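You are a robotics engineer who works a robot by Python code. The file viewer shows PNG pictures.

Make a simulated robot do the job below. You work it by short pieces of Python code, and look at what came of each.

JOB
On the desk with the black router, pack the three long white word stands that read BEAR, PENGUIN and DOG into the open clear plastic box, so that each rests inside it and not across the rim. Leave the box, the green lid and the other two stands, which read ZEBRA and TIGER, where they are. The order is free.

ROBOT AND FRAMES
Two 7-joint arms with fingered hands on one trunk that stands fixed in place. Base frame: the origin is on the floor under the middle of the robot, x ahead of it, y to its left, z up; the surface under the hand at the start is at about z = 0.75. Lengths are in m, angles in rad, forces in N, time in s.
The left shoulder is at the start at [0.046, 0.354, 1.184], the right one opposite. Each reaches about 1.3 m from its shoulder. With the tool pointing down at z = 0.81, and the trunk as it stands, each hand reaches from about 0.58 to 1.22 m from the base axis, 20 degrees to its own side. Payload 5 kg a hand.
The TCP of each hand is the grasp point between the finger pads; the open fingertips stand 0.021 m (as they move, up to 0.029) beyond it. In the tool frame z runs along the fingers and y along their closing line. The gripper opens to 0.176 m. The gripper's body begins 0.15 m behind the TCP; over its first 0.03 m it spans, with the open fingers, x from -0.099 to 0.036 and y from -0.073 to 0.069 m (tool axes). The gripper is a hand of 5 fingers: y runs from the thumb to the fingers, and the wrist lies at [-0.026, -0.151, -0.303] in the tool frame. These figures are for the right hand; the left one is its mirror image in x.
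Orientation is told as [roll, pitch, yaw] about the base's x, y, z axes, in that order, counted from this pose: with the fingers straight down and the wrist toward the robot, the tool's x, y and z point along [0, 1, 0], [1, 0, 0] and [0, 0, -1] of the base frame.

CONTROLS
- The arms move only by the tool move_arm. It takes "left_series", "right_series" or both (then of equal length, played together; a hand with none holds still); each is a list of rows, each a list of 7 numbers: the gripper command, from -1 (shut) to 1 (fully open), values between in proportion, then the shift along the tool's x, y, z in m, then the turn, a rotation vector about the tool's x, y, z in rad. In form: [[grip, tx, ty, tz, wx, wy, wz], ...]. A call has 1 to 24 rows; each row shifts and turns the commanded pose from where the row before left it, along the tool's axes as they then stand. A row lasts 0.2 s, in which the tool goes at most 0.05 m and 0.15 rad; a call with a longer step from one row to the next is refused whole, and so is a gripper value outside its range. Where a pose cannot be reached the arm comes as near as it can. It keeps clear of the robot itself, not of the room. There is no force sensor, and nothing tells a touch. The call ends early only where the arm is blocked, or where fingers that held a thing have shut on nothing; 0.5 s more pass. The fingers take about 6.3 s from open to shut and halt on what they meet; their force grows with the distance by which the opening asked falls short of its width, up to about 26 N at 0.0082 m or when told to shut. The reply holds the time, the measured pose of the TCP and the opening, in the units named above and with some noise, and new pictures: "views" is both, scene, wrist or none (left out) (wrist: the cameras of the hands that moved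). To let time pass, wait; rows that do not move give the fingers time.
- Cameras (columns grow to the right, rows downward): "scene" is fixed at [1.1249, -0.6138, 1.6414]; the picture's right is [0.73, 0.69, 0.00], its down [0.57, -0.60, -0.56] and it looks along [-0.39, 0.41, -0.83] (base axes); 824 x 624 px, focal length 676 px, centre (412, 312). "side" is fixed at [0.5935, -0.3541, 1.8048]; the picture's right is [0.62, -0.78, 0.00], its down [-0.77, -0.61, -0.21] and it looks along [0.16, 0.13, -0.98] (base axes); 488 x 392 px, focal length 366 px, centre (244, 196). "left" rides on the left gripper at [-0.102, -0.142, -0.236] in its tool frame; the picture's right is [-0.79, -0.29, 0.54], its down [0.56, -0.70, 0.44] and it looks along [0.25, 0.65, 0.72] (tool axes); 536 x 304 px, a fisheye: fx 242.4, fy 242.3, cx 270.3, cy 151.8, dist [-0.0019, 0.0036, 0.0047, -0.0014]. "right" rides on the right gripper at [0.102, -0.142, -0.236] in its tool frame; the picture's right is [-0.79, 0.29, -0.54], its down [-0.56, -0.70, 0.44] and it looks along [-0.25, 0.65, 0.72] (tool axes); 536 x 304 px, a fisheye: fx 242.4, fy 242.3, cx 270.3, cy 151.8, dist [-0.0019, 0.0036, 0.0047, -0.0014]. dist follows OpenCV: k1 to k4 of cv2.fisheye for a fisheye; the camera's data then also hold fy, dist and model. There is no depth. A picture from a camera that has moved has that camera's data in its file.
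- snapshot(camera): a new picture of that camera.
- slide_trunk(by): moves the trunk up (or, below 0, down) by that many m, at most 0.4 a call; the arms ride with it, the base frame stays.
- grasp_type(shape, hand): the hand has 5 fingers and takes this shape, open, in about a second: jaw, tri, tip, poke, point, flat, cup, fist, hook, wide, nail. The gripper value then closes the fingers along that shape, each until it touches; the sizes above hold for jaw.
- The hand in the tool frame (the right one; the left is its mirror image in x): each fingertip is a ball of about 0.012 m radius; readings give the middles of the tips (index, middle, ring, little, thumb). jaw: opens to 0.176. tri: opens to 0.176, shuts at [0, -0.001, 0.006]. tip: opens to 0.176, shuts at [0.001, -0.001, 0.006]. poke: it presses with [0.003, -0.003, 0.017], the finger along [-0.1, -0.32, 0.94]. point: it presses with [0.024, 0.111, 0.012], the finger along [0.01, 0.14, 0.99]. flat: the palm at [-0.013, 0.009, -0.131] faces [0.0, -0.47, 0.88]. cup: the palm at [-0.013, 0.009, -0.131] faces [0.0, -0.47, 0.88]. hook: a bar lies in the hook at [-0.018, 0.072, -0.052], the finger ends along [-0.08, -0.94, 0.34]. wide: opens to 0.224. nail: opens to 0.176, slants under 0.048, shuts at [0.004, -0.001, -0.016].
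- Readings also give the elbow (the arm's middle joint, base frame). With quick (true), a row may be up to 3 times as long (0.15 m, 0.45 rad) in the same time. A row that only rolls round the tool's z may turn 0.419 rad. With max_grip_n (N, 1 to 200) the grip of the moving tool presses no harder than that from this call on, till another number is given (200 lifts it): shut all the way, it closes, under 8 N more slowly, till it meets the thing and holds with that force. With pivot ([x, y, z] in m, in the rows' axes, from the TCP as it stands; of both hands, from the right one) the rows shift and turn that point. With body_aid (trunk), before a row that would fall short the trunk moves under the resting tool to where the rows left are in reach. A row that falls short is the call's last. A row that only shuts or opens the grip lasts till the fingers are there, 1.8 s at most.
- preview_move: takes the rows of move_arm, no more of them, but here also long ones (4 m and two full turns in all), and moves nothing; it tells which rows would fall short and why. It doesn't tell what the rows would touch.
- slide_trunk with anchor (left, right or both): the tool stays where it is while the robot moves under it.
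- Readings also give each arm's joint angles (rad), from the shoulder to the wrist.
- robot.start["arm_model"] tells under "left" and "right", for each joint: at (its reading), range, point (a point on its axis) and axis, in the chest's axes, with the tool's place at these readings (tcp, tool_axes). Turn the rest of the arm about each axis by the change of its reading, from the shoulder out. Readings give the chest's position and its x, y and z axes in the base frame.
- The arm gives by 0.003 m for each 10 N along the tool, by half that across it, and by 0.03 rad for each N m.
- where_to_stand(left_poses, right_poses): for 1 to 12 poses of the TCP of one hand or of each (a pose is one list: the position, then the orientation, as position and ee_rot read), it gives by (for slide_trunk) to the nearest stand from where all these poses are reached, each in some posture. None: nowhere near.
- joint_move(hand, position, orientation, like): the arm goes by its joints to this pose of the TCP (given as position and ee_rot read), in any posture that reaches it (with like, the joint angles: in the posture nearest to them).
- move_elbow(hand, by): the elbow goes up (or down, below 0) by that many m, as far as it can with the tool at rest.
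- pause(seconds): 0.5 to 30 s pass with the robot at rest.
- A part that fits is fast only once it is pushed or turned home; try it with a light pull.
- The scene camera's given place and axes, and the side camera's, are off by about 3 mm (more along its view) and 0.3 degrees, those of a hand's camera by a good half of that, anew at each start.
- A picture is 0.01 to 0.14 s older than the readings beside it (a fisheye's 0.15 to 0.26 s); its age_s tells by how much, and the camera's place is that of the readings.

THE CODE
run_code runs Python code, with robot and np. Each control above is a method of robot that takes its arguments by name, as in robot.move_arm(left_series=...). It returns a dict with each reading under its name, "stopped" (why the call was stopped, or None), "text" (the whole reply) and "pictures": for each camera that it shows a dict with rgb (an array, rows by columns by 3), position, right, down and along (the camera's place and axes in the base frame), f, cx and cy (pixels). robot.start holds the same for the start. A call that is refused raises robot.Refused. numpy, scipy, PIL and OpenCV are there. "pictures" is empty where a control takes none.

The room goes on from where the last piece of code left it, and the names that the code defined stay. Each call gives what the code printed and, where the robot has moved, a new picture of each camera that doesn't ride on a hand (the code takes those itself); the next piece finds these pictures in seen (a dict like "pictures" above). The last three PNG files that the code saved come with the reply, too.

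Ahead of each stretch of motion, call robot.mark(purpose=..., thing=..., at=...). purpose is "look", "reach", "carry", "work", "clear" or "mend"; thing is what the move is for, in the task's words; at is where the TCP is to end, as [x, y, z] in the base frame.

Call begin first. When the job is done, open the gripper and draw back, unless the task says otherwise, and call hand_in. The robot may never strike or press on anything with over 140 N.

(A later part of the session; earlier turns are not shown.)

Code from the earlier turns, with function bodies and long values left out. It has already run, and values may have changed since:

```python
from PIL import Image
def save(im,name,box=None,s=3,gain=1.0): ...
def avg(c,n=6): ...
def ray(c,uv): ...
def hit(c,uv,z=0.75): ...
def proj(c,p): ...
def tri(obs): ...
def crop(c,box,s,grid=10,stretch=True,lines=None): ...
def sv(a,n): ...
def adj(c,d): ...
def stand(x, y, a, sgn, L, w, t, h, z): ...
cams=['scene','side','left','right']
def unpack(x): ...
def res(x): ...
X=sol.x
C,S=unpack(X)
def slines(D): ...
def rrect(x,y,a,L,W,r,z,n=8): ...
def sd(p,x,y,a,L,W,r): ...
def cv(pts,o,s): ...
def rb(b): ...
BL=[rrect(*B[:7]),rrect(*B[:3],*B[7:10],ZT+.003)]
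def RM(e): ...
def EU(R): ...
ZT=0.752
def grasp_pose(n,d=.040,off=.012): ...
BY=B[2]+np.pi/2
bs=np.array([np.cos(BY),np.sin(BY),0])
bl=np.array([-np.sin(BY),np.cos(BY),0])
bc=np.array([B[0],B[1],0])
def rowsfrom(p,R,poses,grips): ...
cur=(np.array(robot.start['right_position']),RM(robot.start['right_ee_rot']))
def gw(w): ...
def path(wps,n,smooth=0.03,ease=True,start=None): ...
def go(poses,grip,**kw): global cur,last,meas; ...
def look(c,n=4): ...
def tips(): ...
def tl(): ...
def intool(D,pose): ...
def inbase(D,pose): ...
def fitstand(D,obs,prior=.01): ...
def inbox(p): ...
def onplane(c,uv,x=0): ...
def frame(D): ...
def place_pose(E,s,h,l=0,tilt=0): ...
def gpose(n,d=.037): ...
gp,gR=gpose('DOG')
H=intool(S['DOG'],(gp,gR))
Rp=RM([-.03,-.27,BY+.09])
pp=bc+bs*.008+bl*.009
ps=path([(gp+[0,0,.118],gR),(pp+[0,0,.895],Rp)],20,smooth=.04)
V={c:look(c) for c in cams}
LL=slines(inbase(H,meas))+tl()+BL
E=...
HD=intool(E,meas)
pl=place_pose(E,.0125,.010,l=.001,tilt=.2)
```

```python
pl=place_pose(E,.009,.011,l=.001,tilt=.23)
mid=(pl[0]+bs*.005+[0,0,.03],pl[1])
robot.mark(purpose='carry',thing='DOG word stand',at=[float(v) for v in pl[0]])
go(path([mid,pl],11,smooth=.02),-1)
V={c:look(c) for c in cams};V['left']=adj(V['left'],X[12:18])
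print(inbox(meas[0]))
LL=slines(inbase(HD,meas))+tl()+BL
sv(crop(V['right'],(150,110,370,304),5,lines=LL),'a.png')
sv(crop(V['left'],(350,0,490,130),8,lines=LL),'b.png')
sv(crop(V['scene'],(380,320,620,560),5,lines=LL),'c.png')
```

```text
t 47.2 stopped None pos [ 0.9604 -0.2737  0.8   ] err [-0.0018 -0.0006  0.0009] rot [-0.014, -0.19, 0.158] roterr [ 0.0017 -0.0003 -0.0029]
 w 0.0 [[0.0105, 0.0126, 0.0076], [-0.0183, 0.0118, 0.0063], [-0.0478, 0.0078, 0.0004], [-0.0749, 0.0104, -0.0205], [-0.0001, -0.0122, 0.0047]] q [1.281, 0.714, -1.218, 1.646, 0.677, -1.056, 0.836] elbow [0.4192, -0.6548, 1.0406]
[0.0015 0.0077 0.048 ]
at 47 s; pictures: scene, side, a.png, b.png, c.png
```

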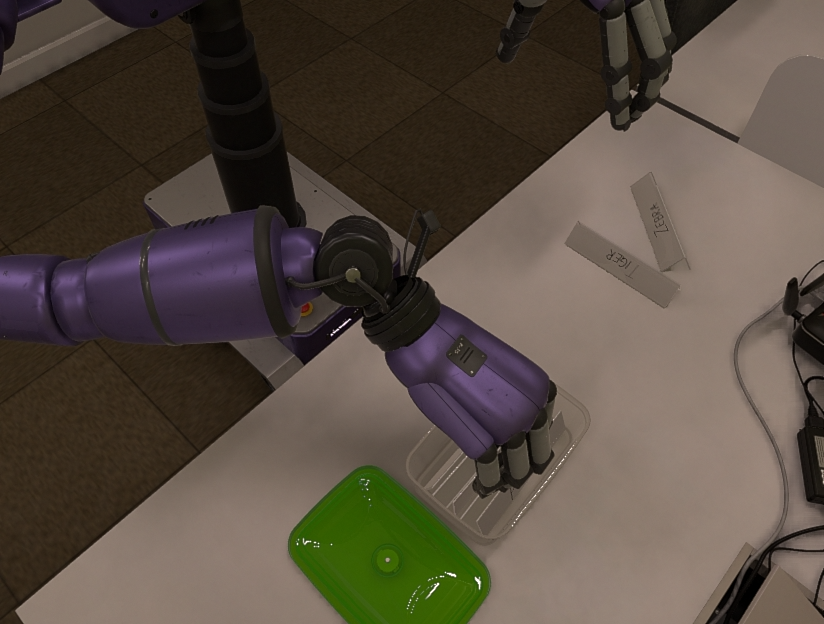

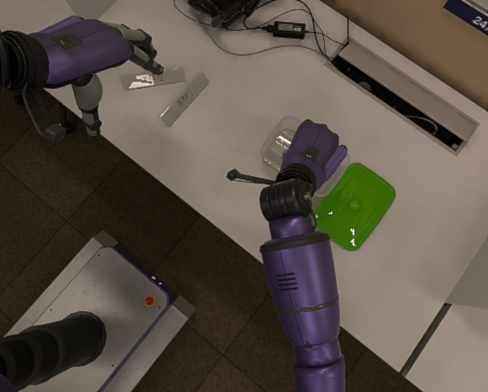

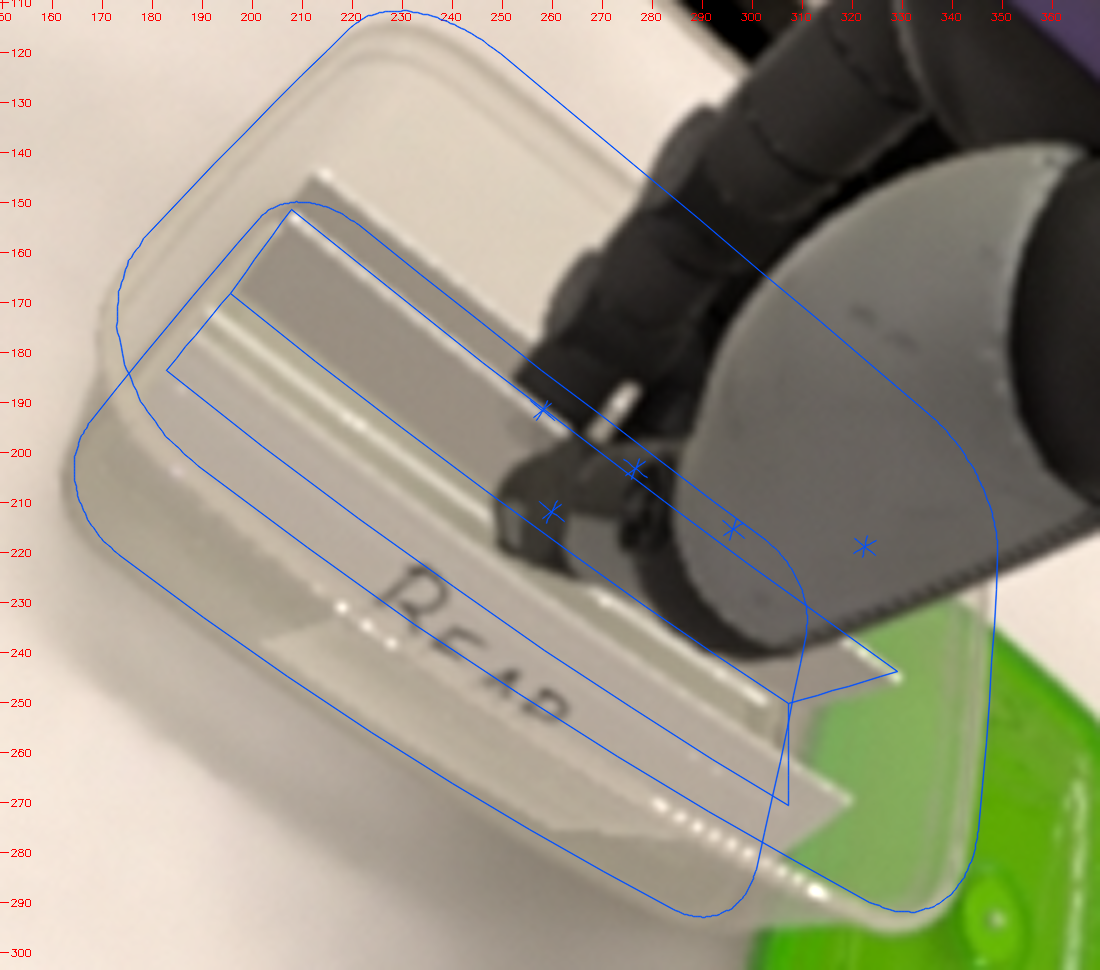

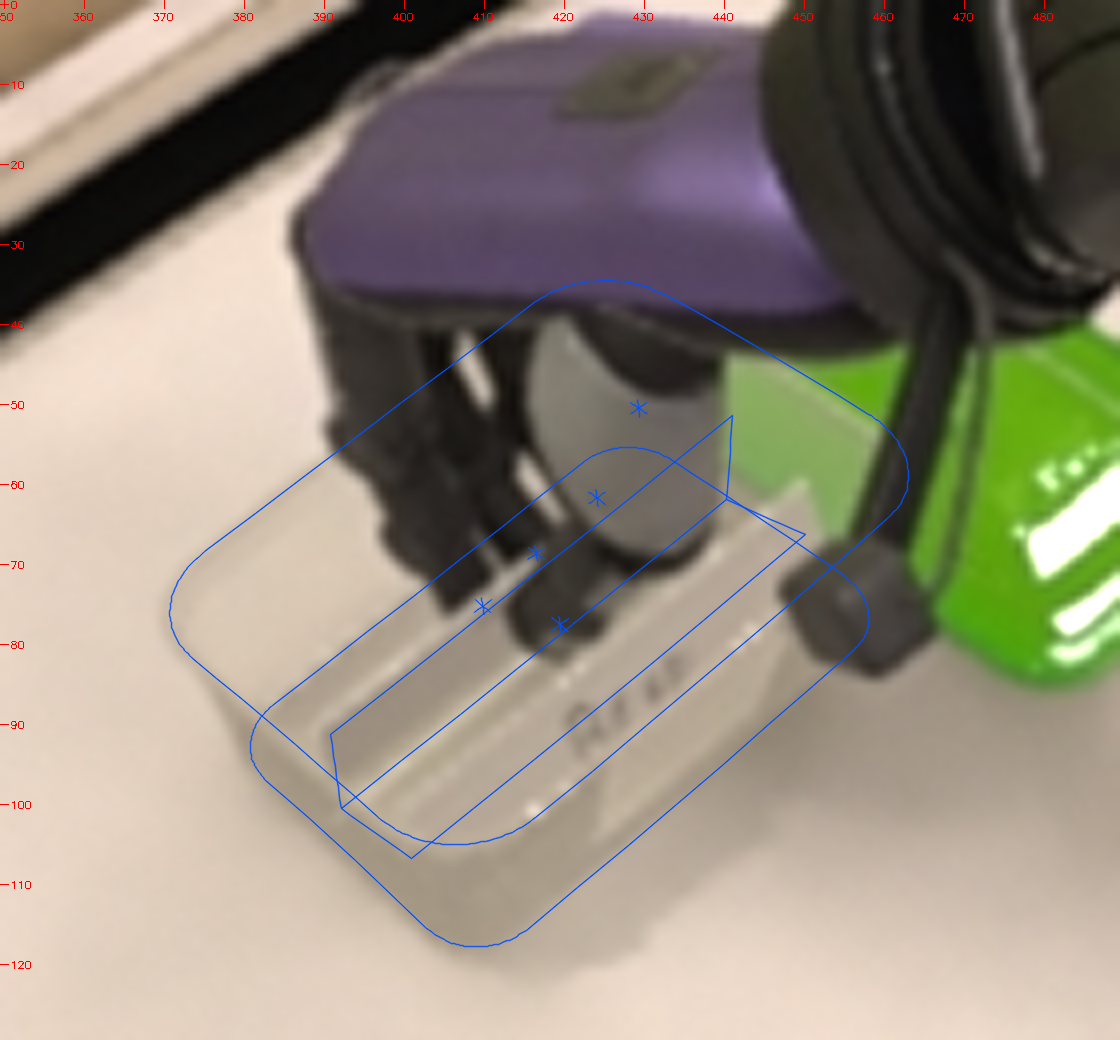

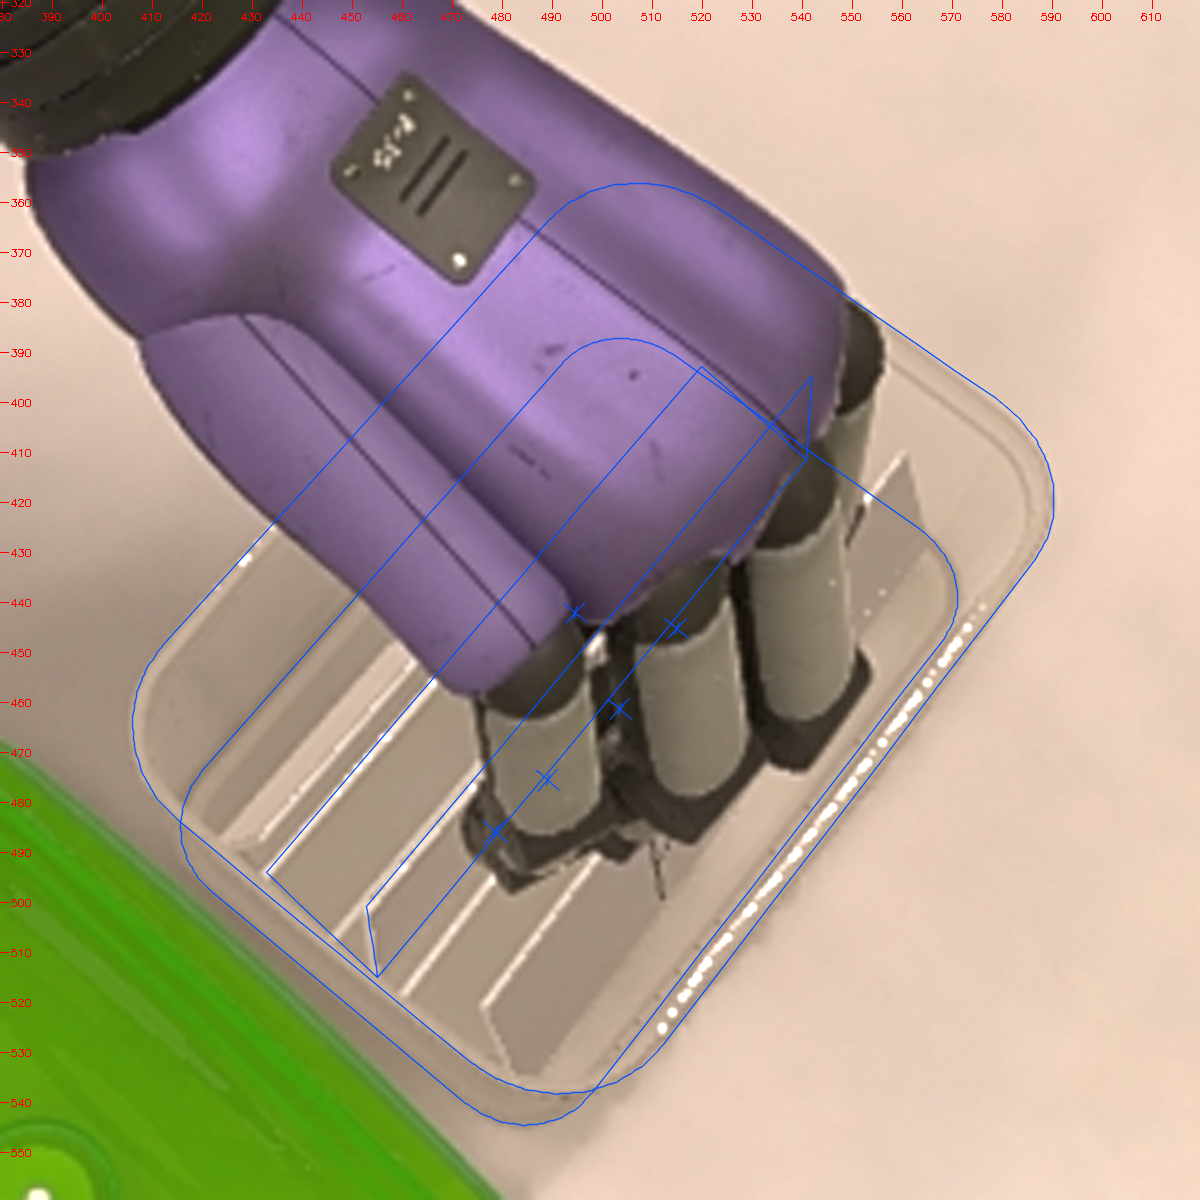

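```python
end=(np.array([.76,-.50,1.02]),RM([0,-.1,.05]))
robot.mark(purpose='clear',thing='DOG word stand',at=[float(v) for v in end[0]])
go([cur],gw(.013))
up=(cur[0]-bs*.022+[0,0,.10],cur[1])
ps=path([up,end],24,smooth=.05)
g=[gw(.013) if p[2]<.87 else 1 for p,_ in ps]
go(ps,g)
V={c:look(c) for c in cams};V['left']=adj(V['left'],X[12:18])
sv(crop(V['left'],(350,0,520,130),7,grid=0),'b.png')
sv(crop(V['scene'],(380,320,620,560),5,lines=BL),'c.png')
sv(crop(V['right'],(0,0,300,220),4,grid=0),'a.png')
```

```text
t 48.6 stopped None pos [ 0.9605 -0.2732  0.8001] err [-0.0017 -0.0001  0.001 ] rot [-0.014, -0.188, 0.158] roterr [ 0.0014  0.0017 -0.0029]
 w 0.0143 [[0.0099, 0.0184, 0.0072], [-0.0189, 0.0174, 0.0068], [-0.0482, 0.0199, -0.0013], [-0.0749, 0.0235, -0.0217], [-0.0004, -0.022, 0.0045]] q [1.283, 0.712, -1.218, 1.644, 0.677, -1.058, 0.834] elbow [0.4206, -0.6564, 1.0417]
t 54.0 stopped None pos [ 0.759  -0.5008  1.021 ] err [-0.001  -0.0008  0.001 ] rot [-0.002, -0.101, 0.049] roterr [-0.0019 -0.0011 -0.0012]
 w 0.1699 [[0.0106, 0.0979, 0.0058], [-0.0207, 0.1018, 0.0071], [-0.0484, 0.1013, -0.0001], [-0.0765, 0.0983, -0.0312], [0.0006, -0.1021, 0.0043]] q [1.433, 1.253, -1.0, 2.051, 1.161, -1.33, 0.717] elbow [0.2304, -0.8181, 1.1617]
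at 62 s; pictures: scene, side, b.png, c.png, a.png
```

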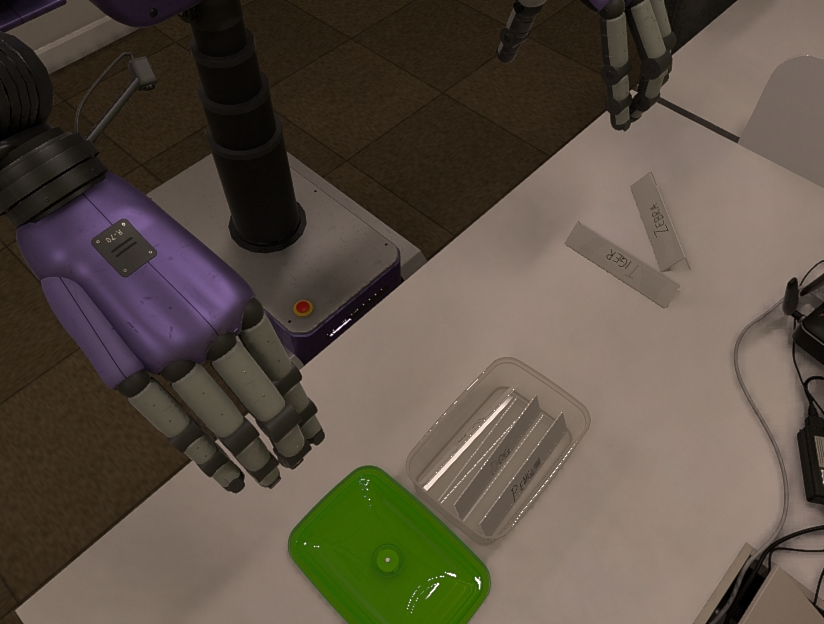

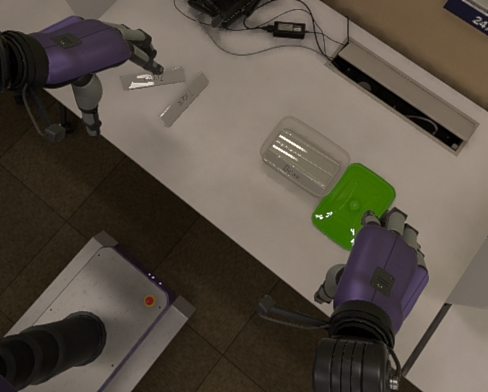

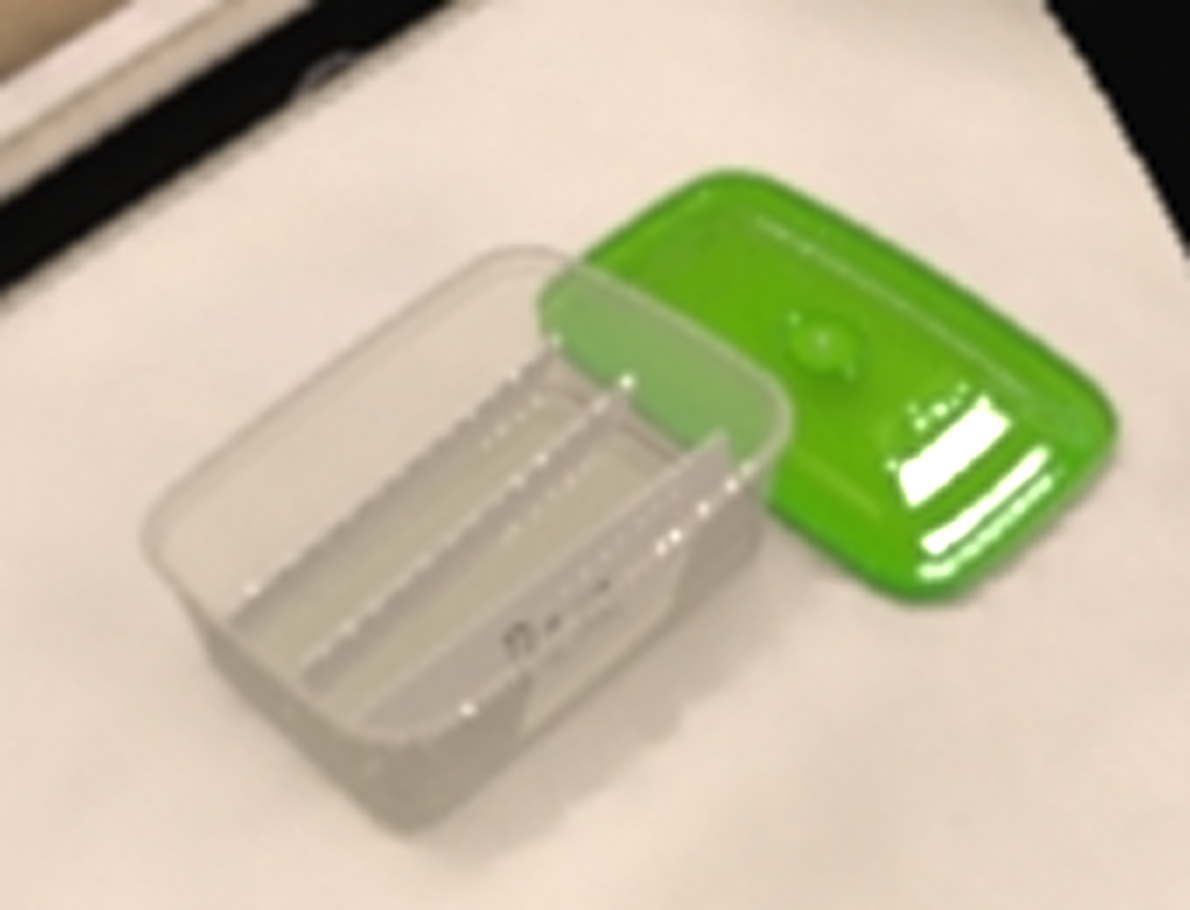

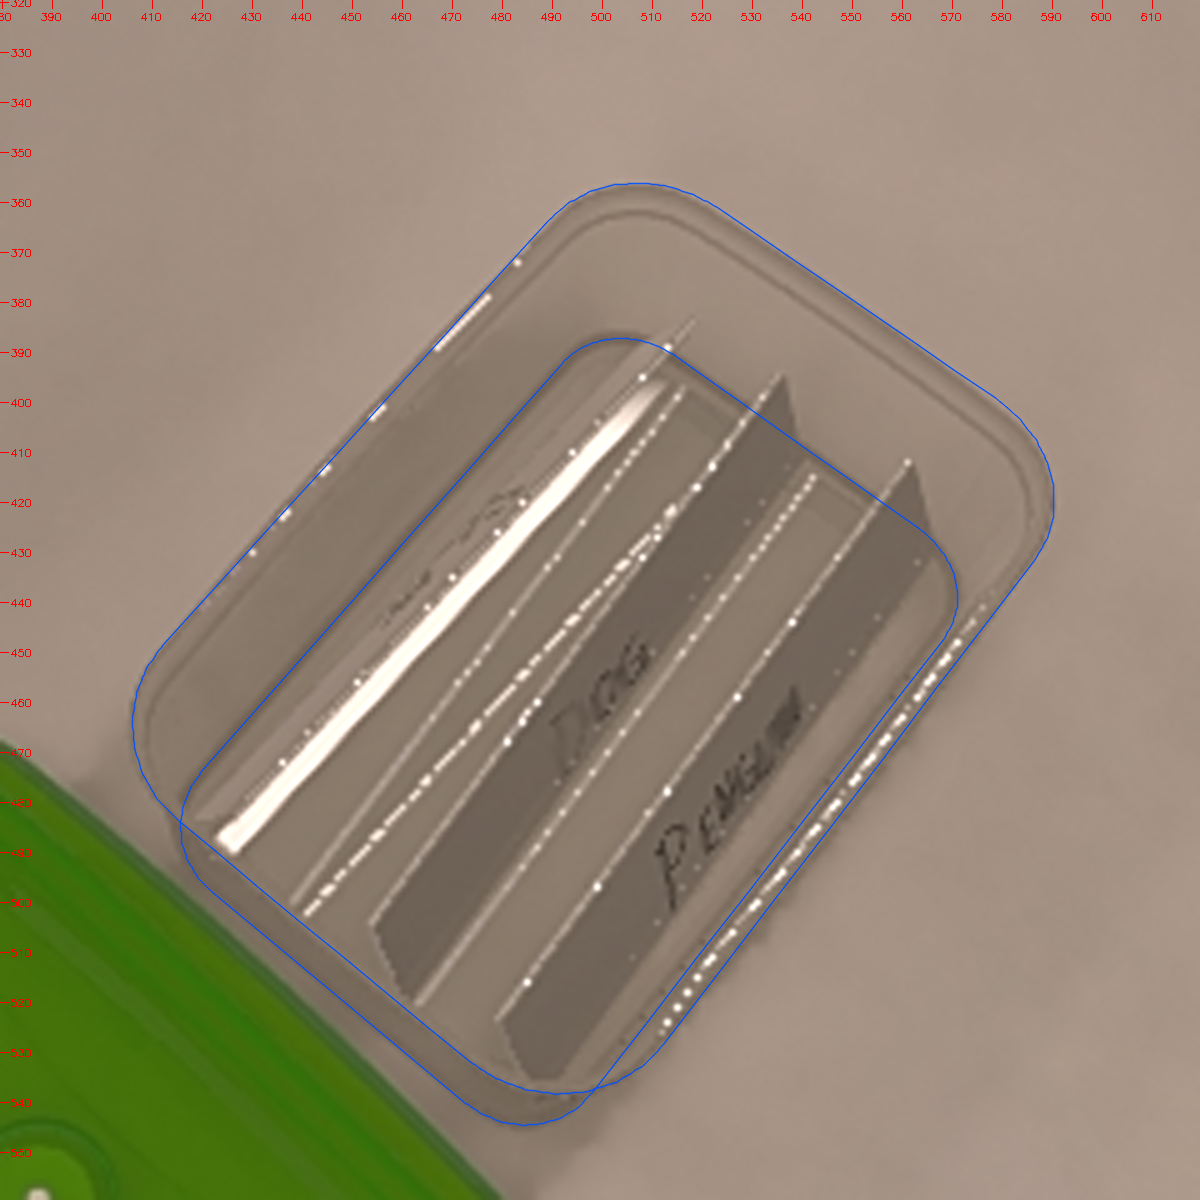

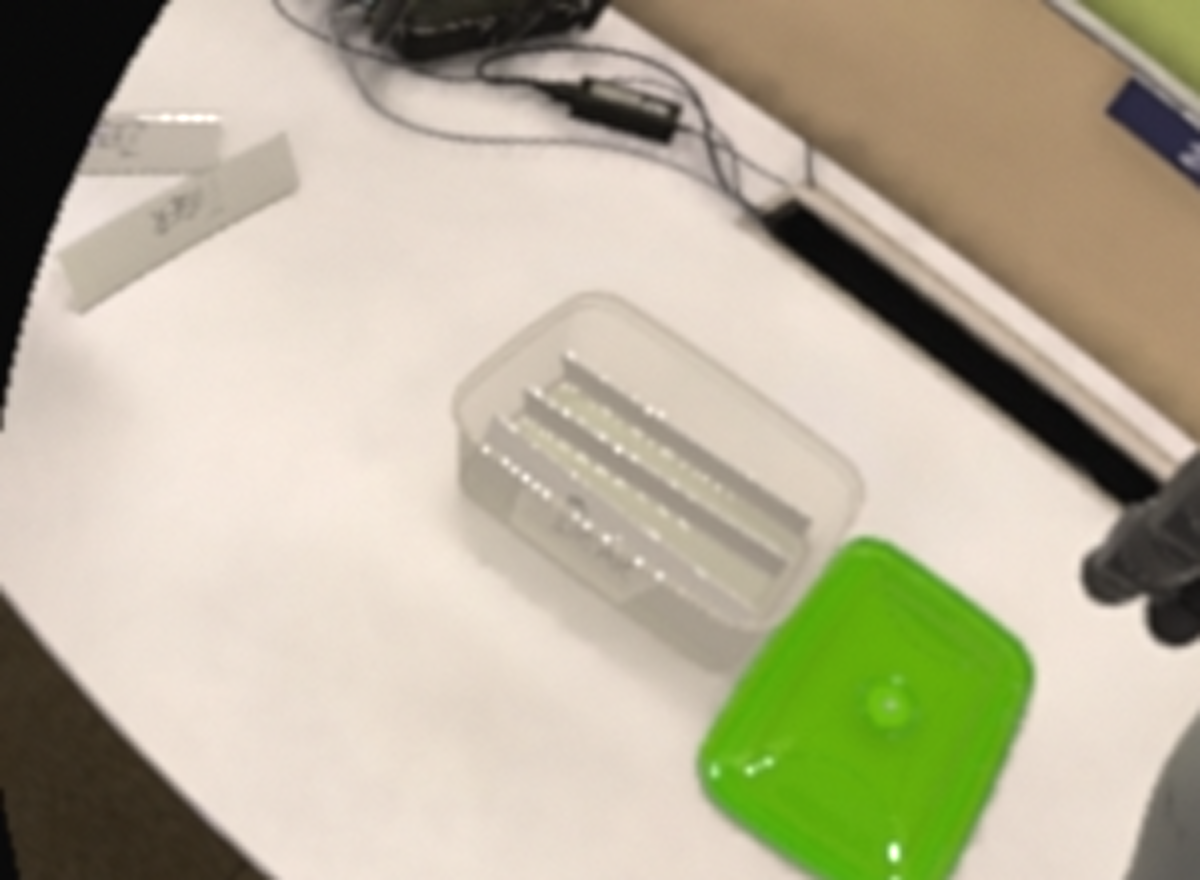

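```python
print(robot.snapshot(camera='side')['text'])
W=look('scene')
print(robot.snapshot(camera='side')['text'])
d=np.abs(W['rgb']-V['scene']['rgb']).mean(2)[340:550,400:600];print(d.mean(),(d>15).sum())
sv(crop(W,(380,320,620,560),5,lines=BL),'c.png')
for a,b in [((561.5,411.5),(382.5,86.5)),((478.5,523.5),(429.3,48.3)),((536,394),(392.5,94.5)),((453.5,504.5),(439.5,54))]:
    p,r=tri([(W,np.array(a)),(V['left'],np.array(b))]);print(inbox(p),r)
```

```text
taken
taken
0.4325257936507937 0
[0.0353 0.099  0.0483] [array([ 0.4, -0.1]), array([0.2, 0. ])]
[ 0.042  -0.0945  0.0446] [array([1.1, 0. ]), array([0.4, 0.1])]
[-0.0059  0.0983  0.0497] [array([ 0.8, -0.1]), array([0.4, 0.1])]
[ 0.0038 -0.096   0.0455] [array([1.4, 0. ]), array([0.6, 0.1])]
at 66 s; pictures: c.png
```

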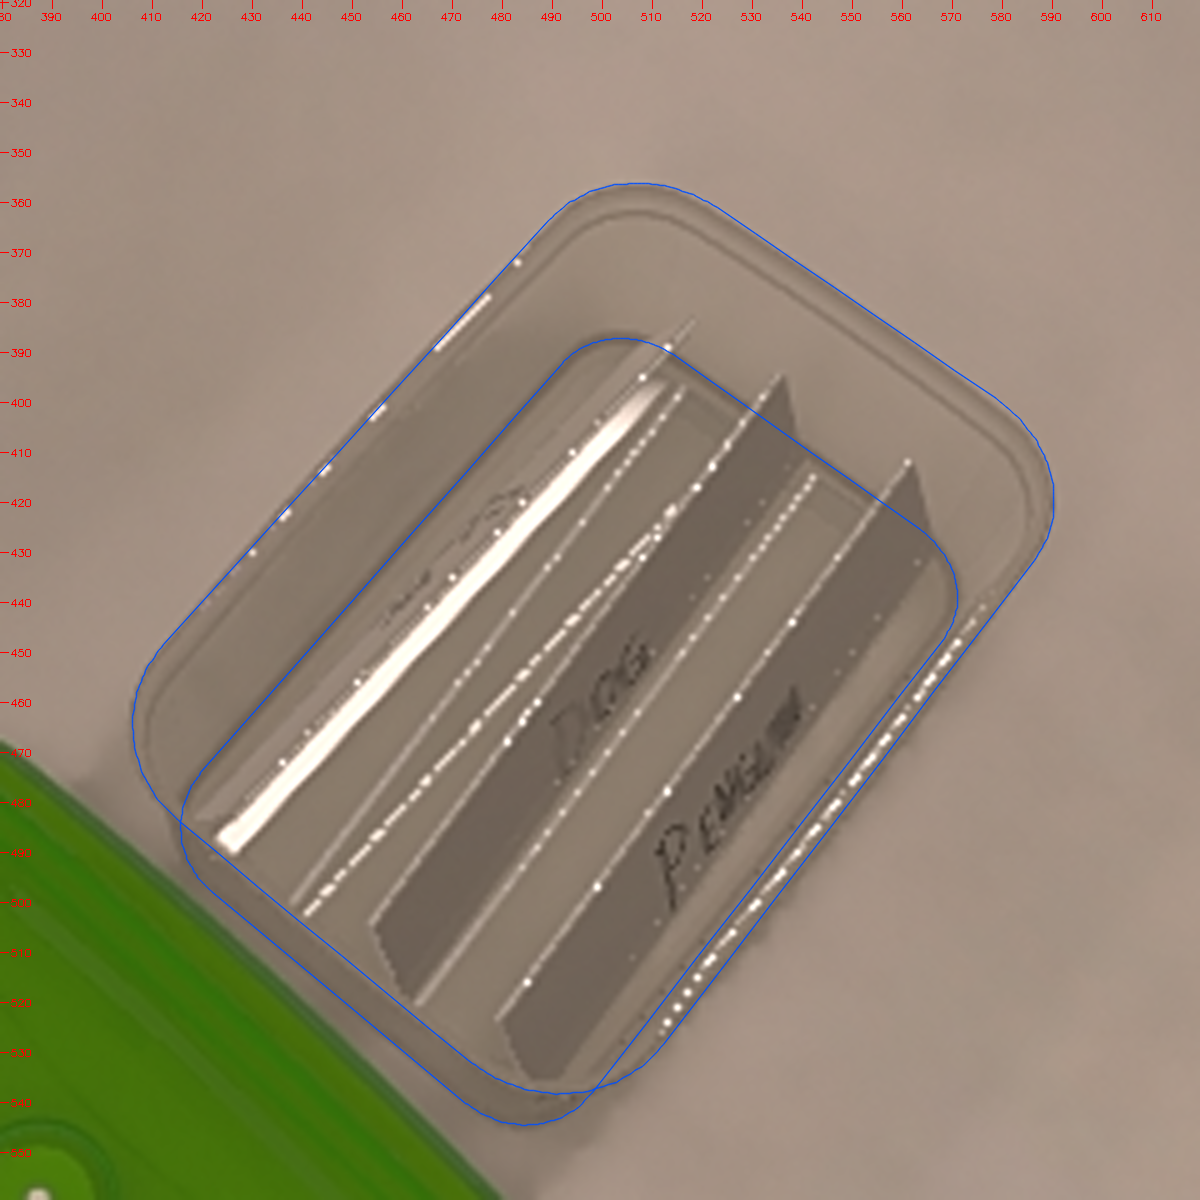

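```python
out=[]
for c in ['scene','right']:
    ims=np.array([robot.snapshot(camera=c)['pictures'][c]['rgb'].astype(float).mean(2) for _ in range(4)])
    d=ims.max(0)-ims.min(0);ys,xs=np.where(d>18);print(c,d.max(),len(ys),list(zip(xs,ys))[:20])
    Image.fromarray(np.clip(d*10,0,255).astype(np.uint8)).save(c+'_d.png')
```

```text
scene 40.33333333333334 24 [(np.int64(607), np.int64(98)), (np.int64(16), np.int64(159)), (np.int64(47), np.int64(184)), (np.int64(34), np.int64(189)), (np.int64(31), np.int64(191)), (np.int64(25), np.int64(195)), (np.int64(20), np.int64(202)), (np.int64(28), np.int64(219)), (np.int64(123), np.int64(222)), (np.int64(124), np.int64(225)), (np.int64(115), np.int64(233)), (np.int64(115), np.int64(234)), (np.int64(107), np.int64(237)), (np.int64(115), np.int64(238)), (np.int64(98), np.int64(240)), (np.int64(107), np.int64(241)), (np.int64(149), np.int64(252)), (np.int64(196), np.int64(364)), (np.int64(301), np.int64(404)), (np.int64(259), np.int64(437))]
right 50.999999999999986 48043 [(np.int64(43), np.int64(0)), (np.int64(45), np.int64(0)), (np.int64(46), np.int64(0)), (np.int64(48), np.int64(0)), (np.int64(49), np.int64(0)), (np.int64(50), np.int64(0)), (np.int64(51), np.int64(0)), (np.int64(52), np.int64(0)), (np.int64(54), np.int64(0)), (np.int64(56), np.int64(0)), (np.int64(57), np.int64(0)), (np.int64(59), np.int64(0)), (np.int64(60), np.int64(0)), (np.int64(61), np.int64(0)), (np.int64(62), np.int64(0)), (np.int64(63), np.int64(0)), (np.int64(64), np.int64(0)), (np.int64(65), np.int64(0)), (np.int64(70), np.int64(0)), (np.int64(43), np.int64(1))]
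at 72 s; pictures: scene_d.png, right_d.png
```

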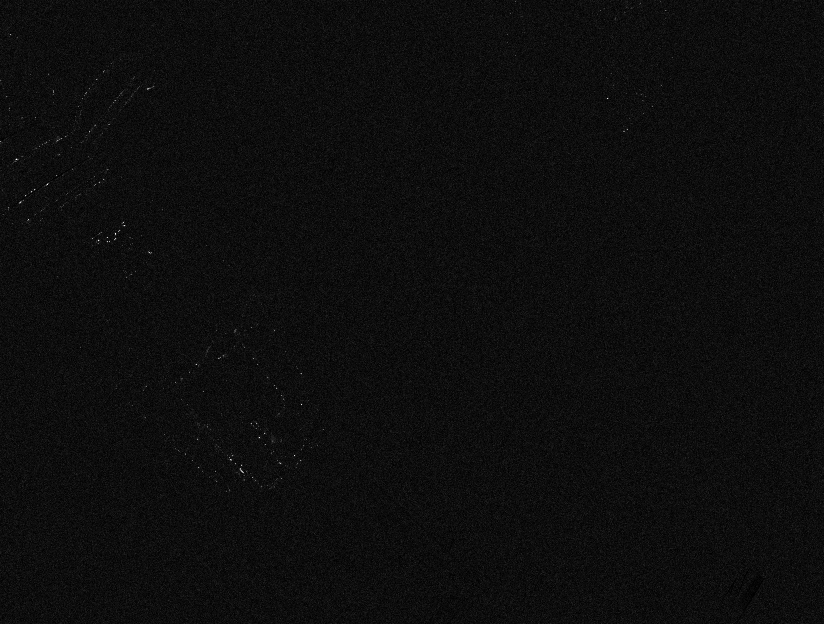

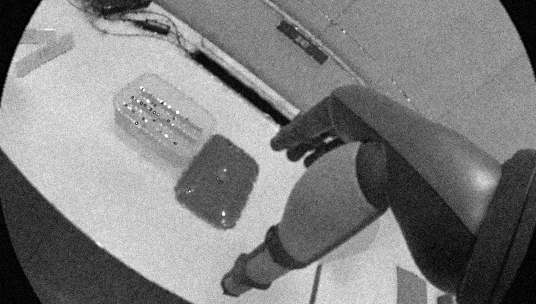

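Request:
hand_in()

```text
Handed in.
```

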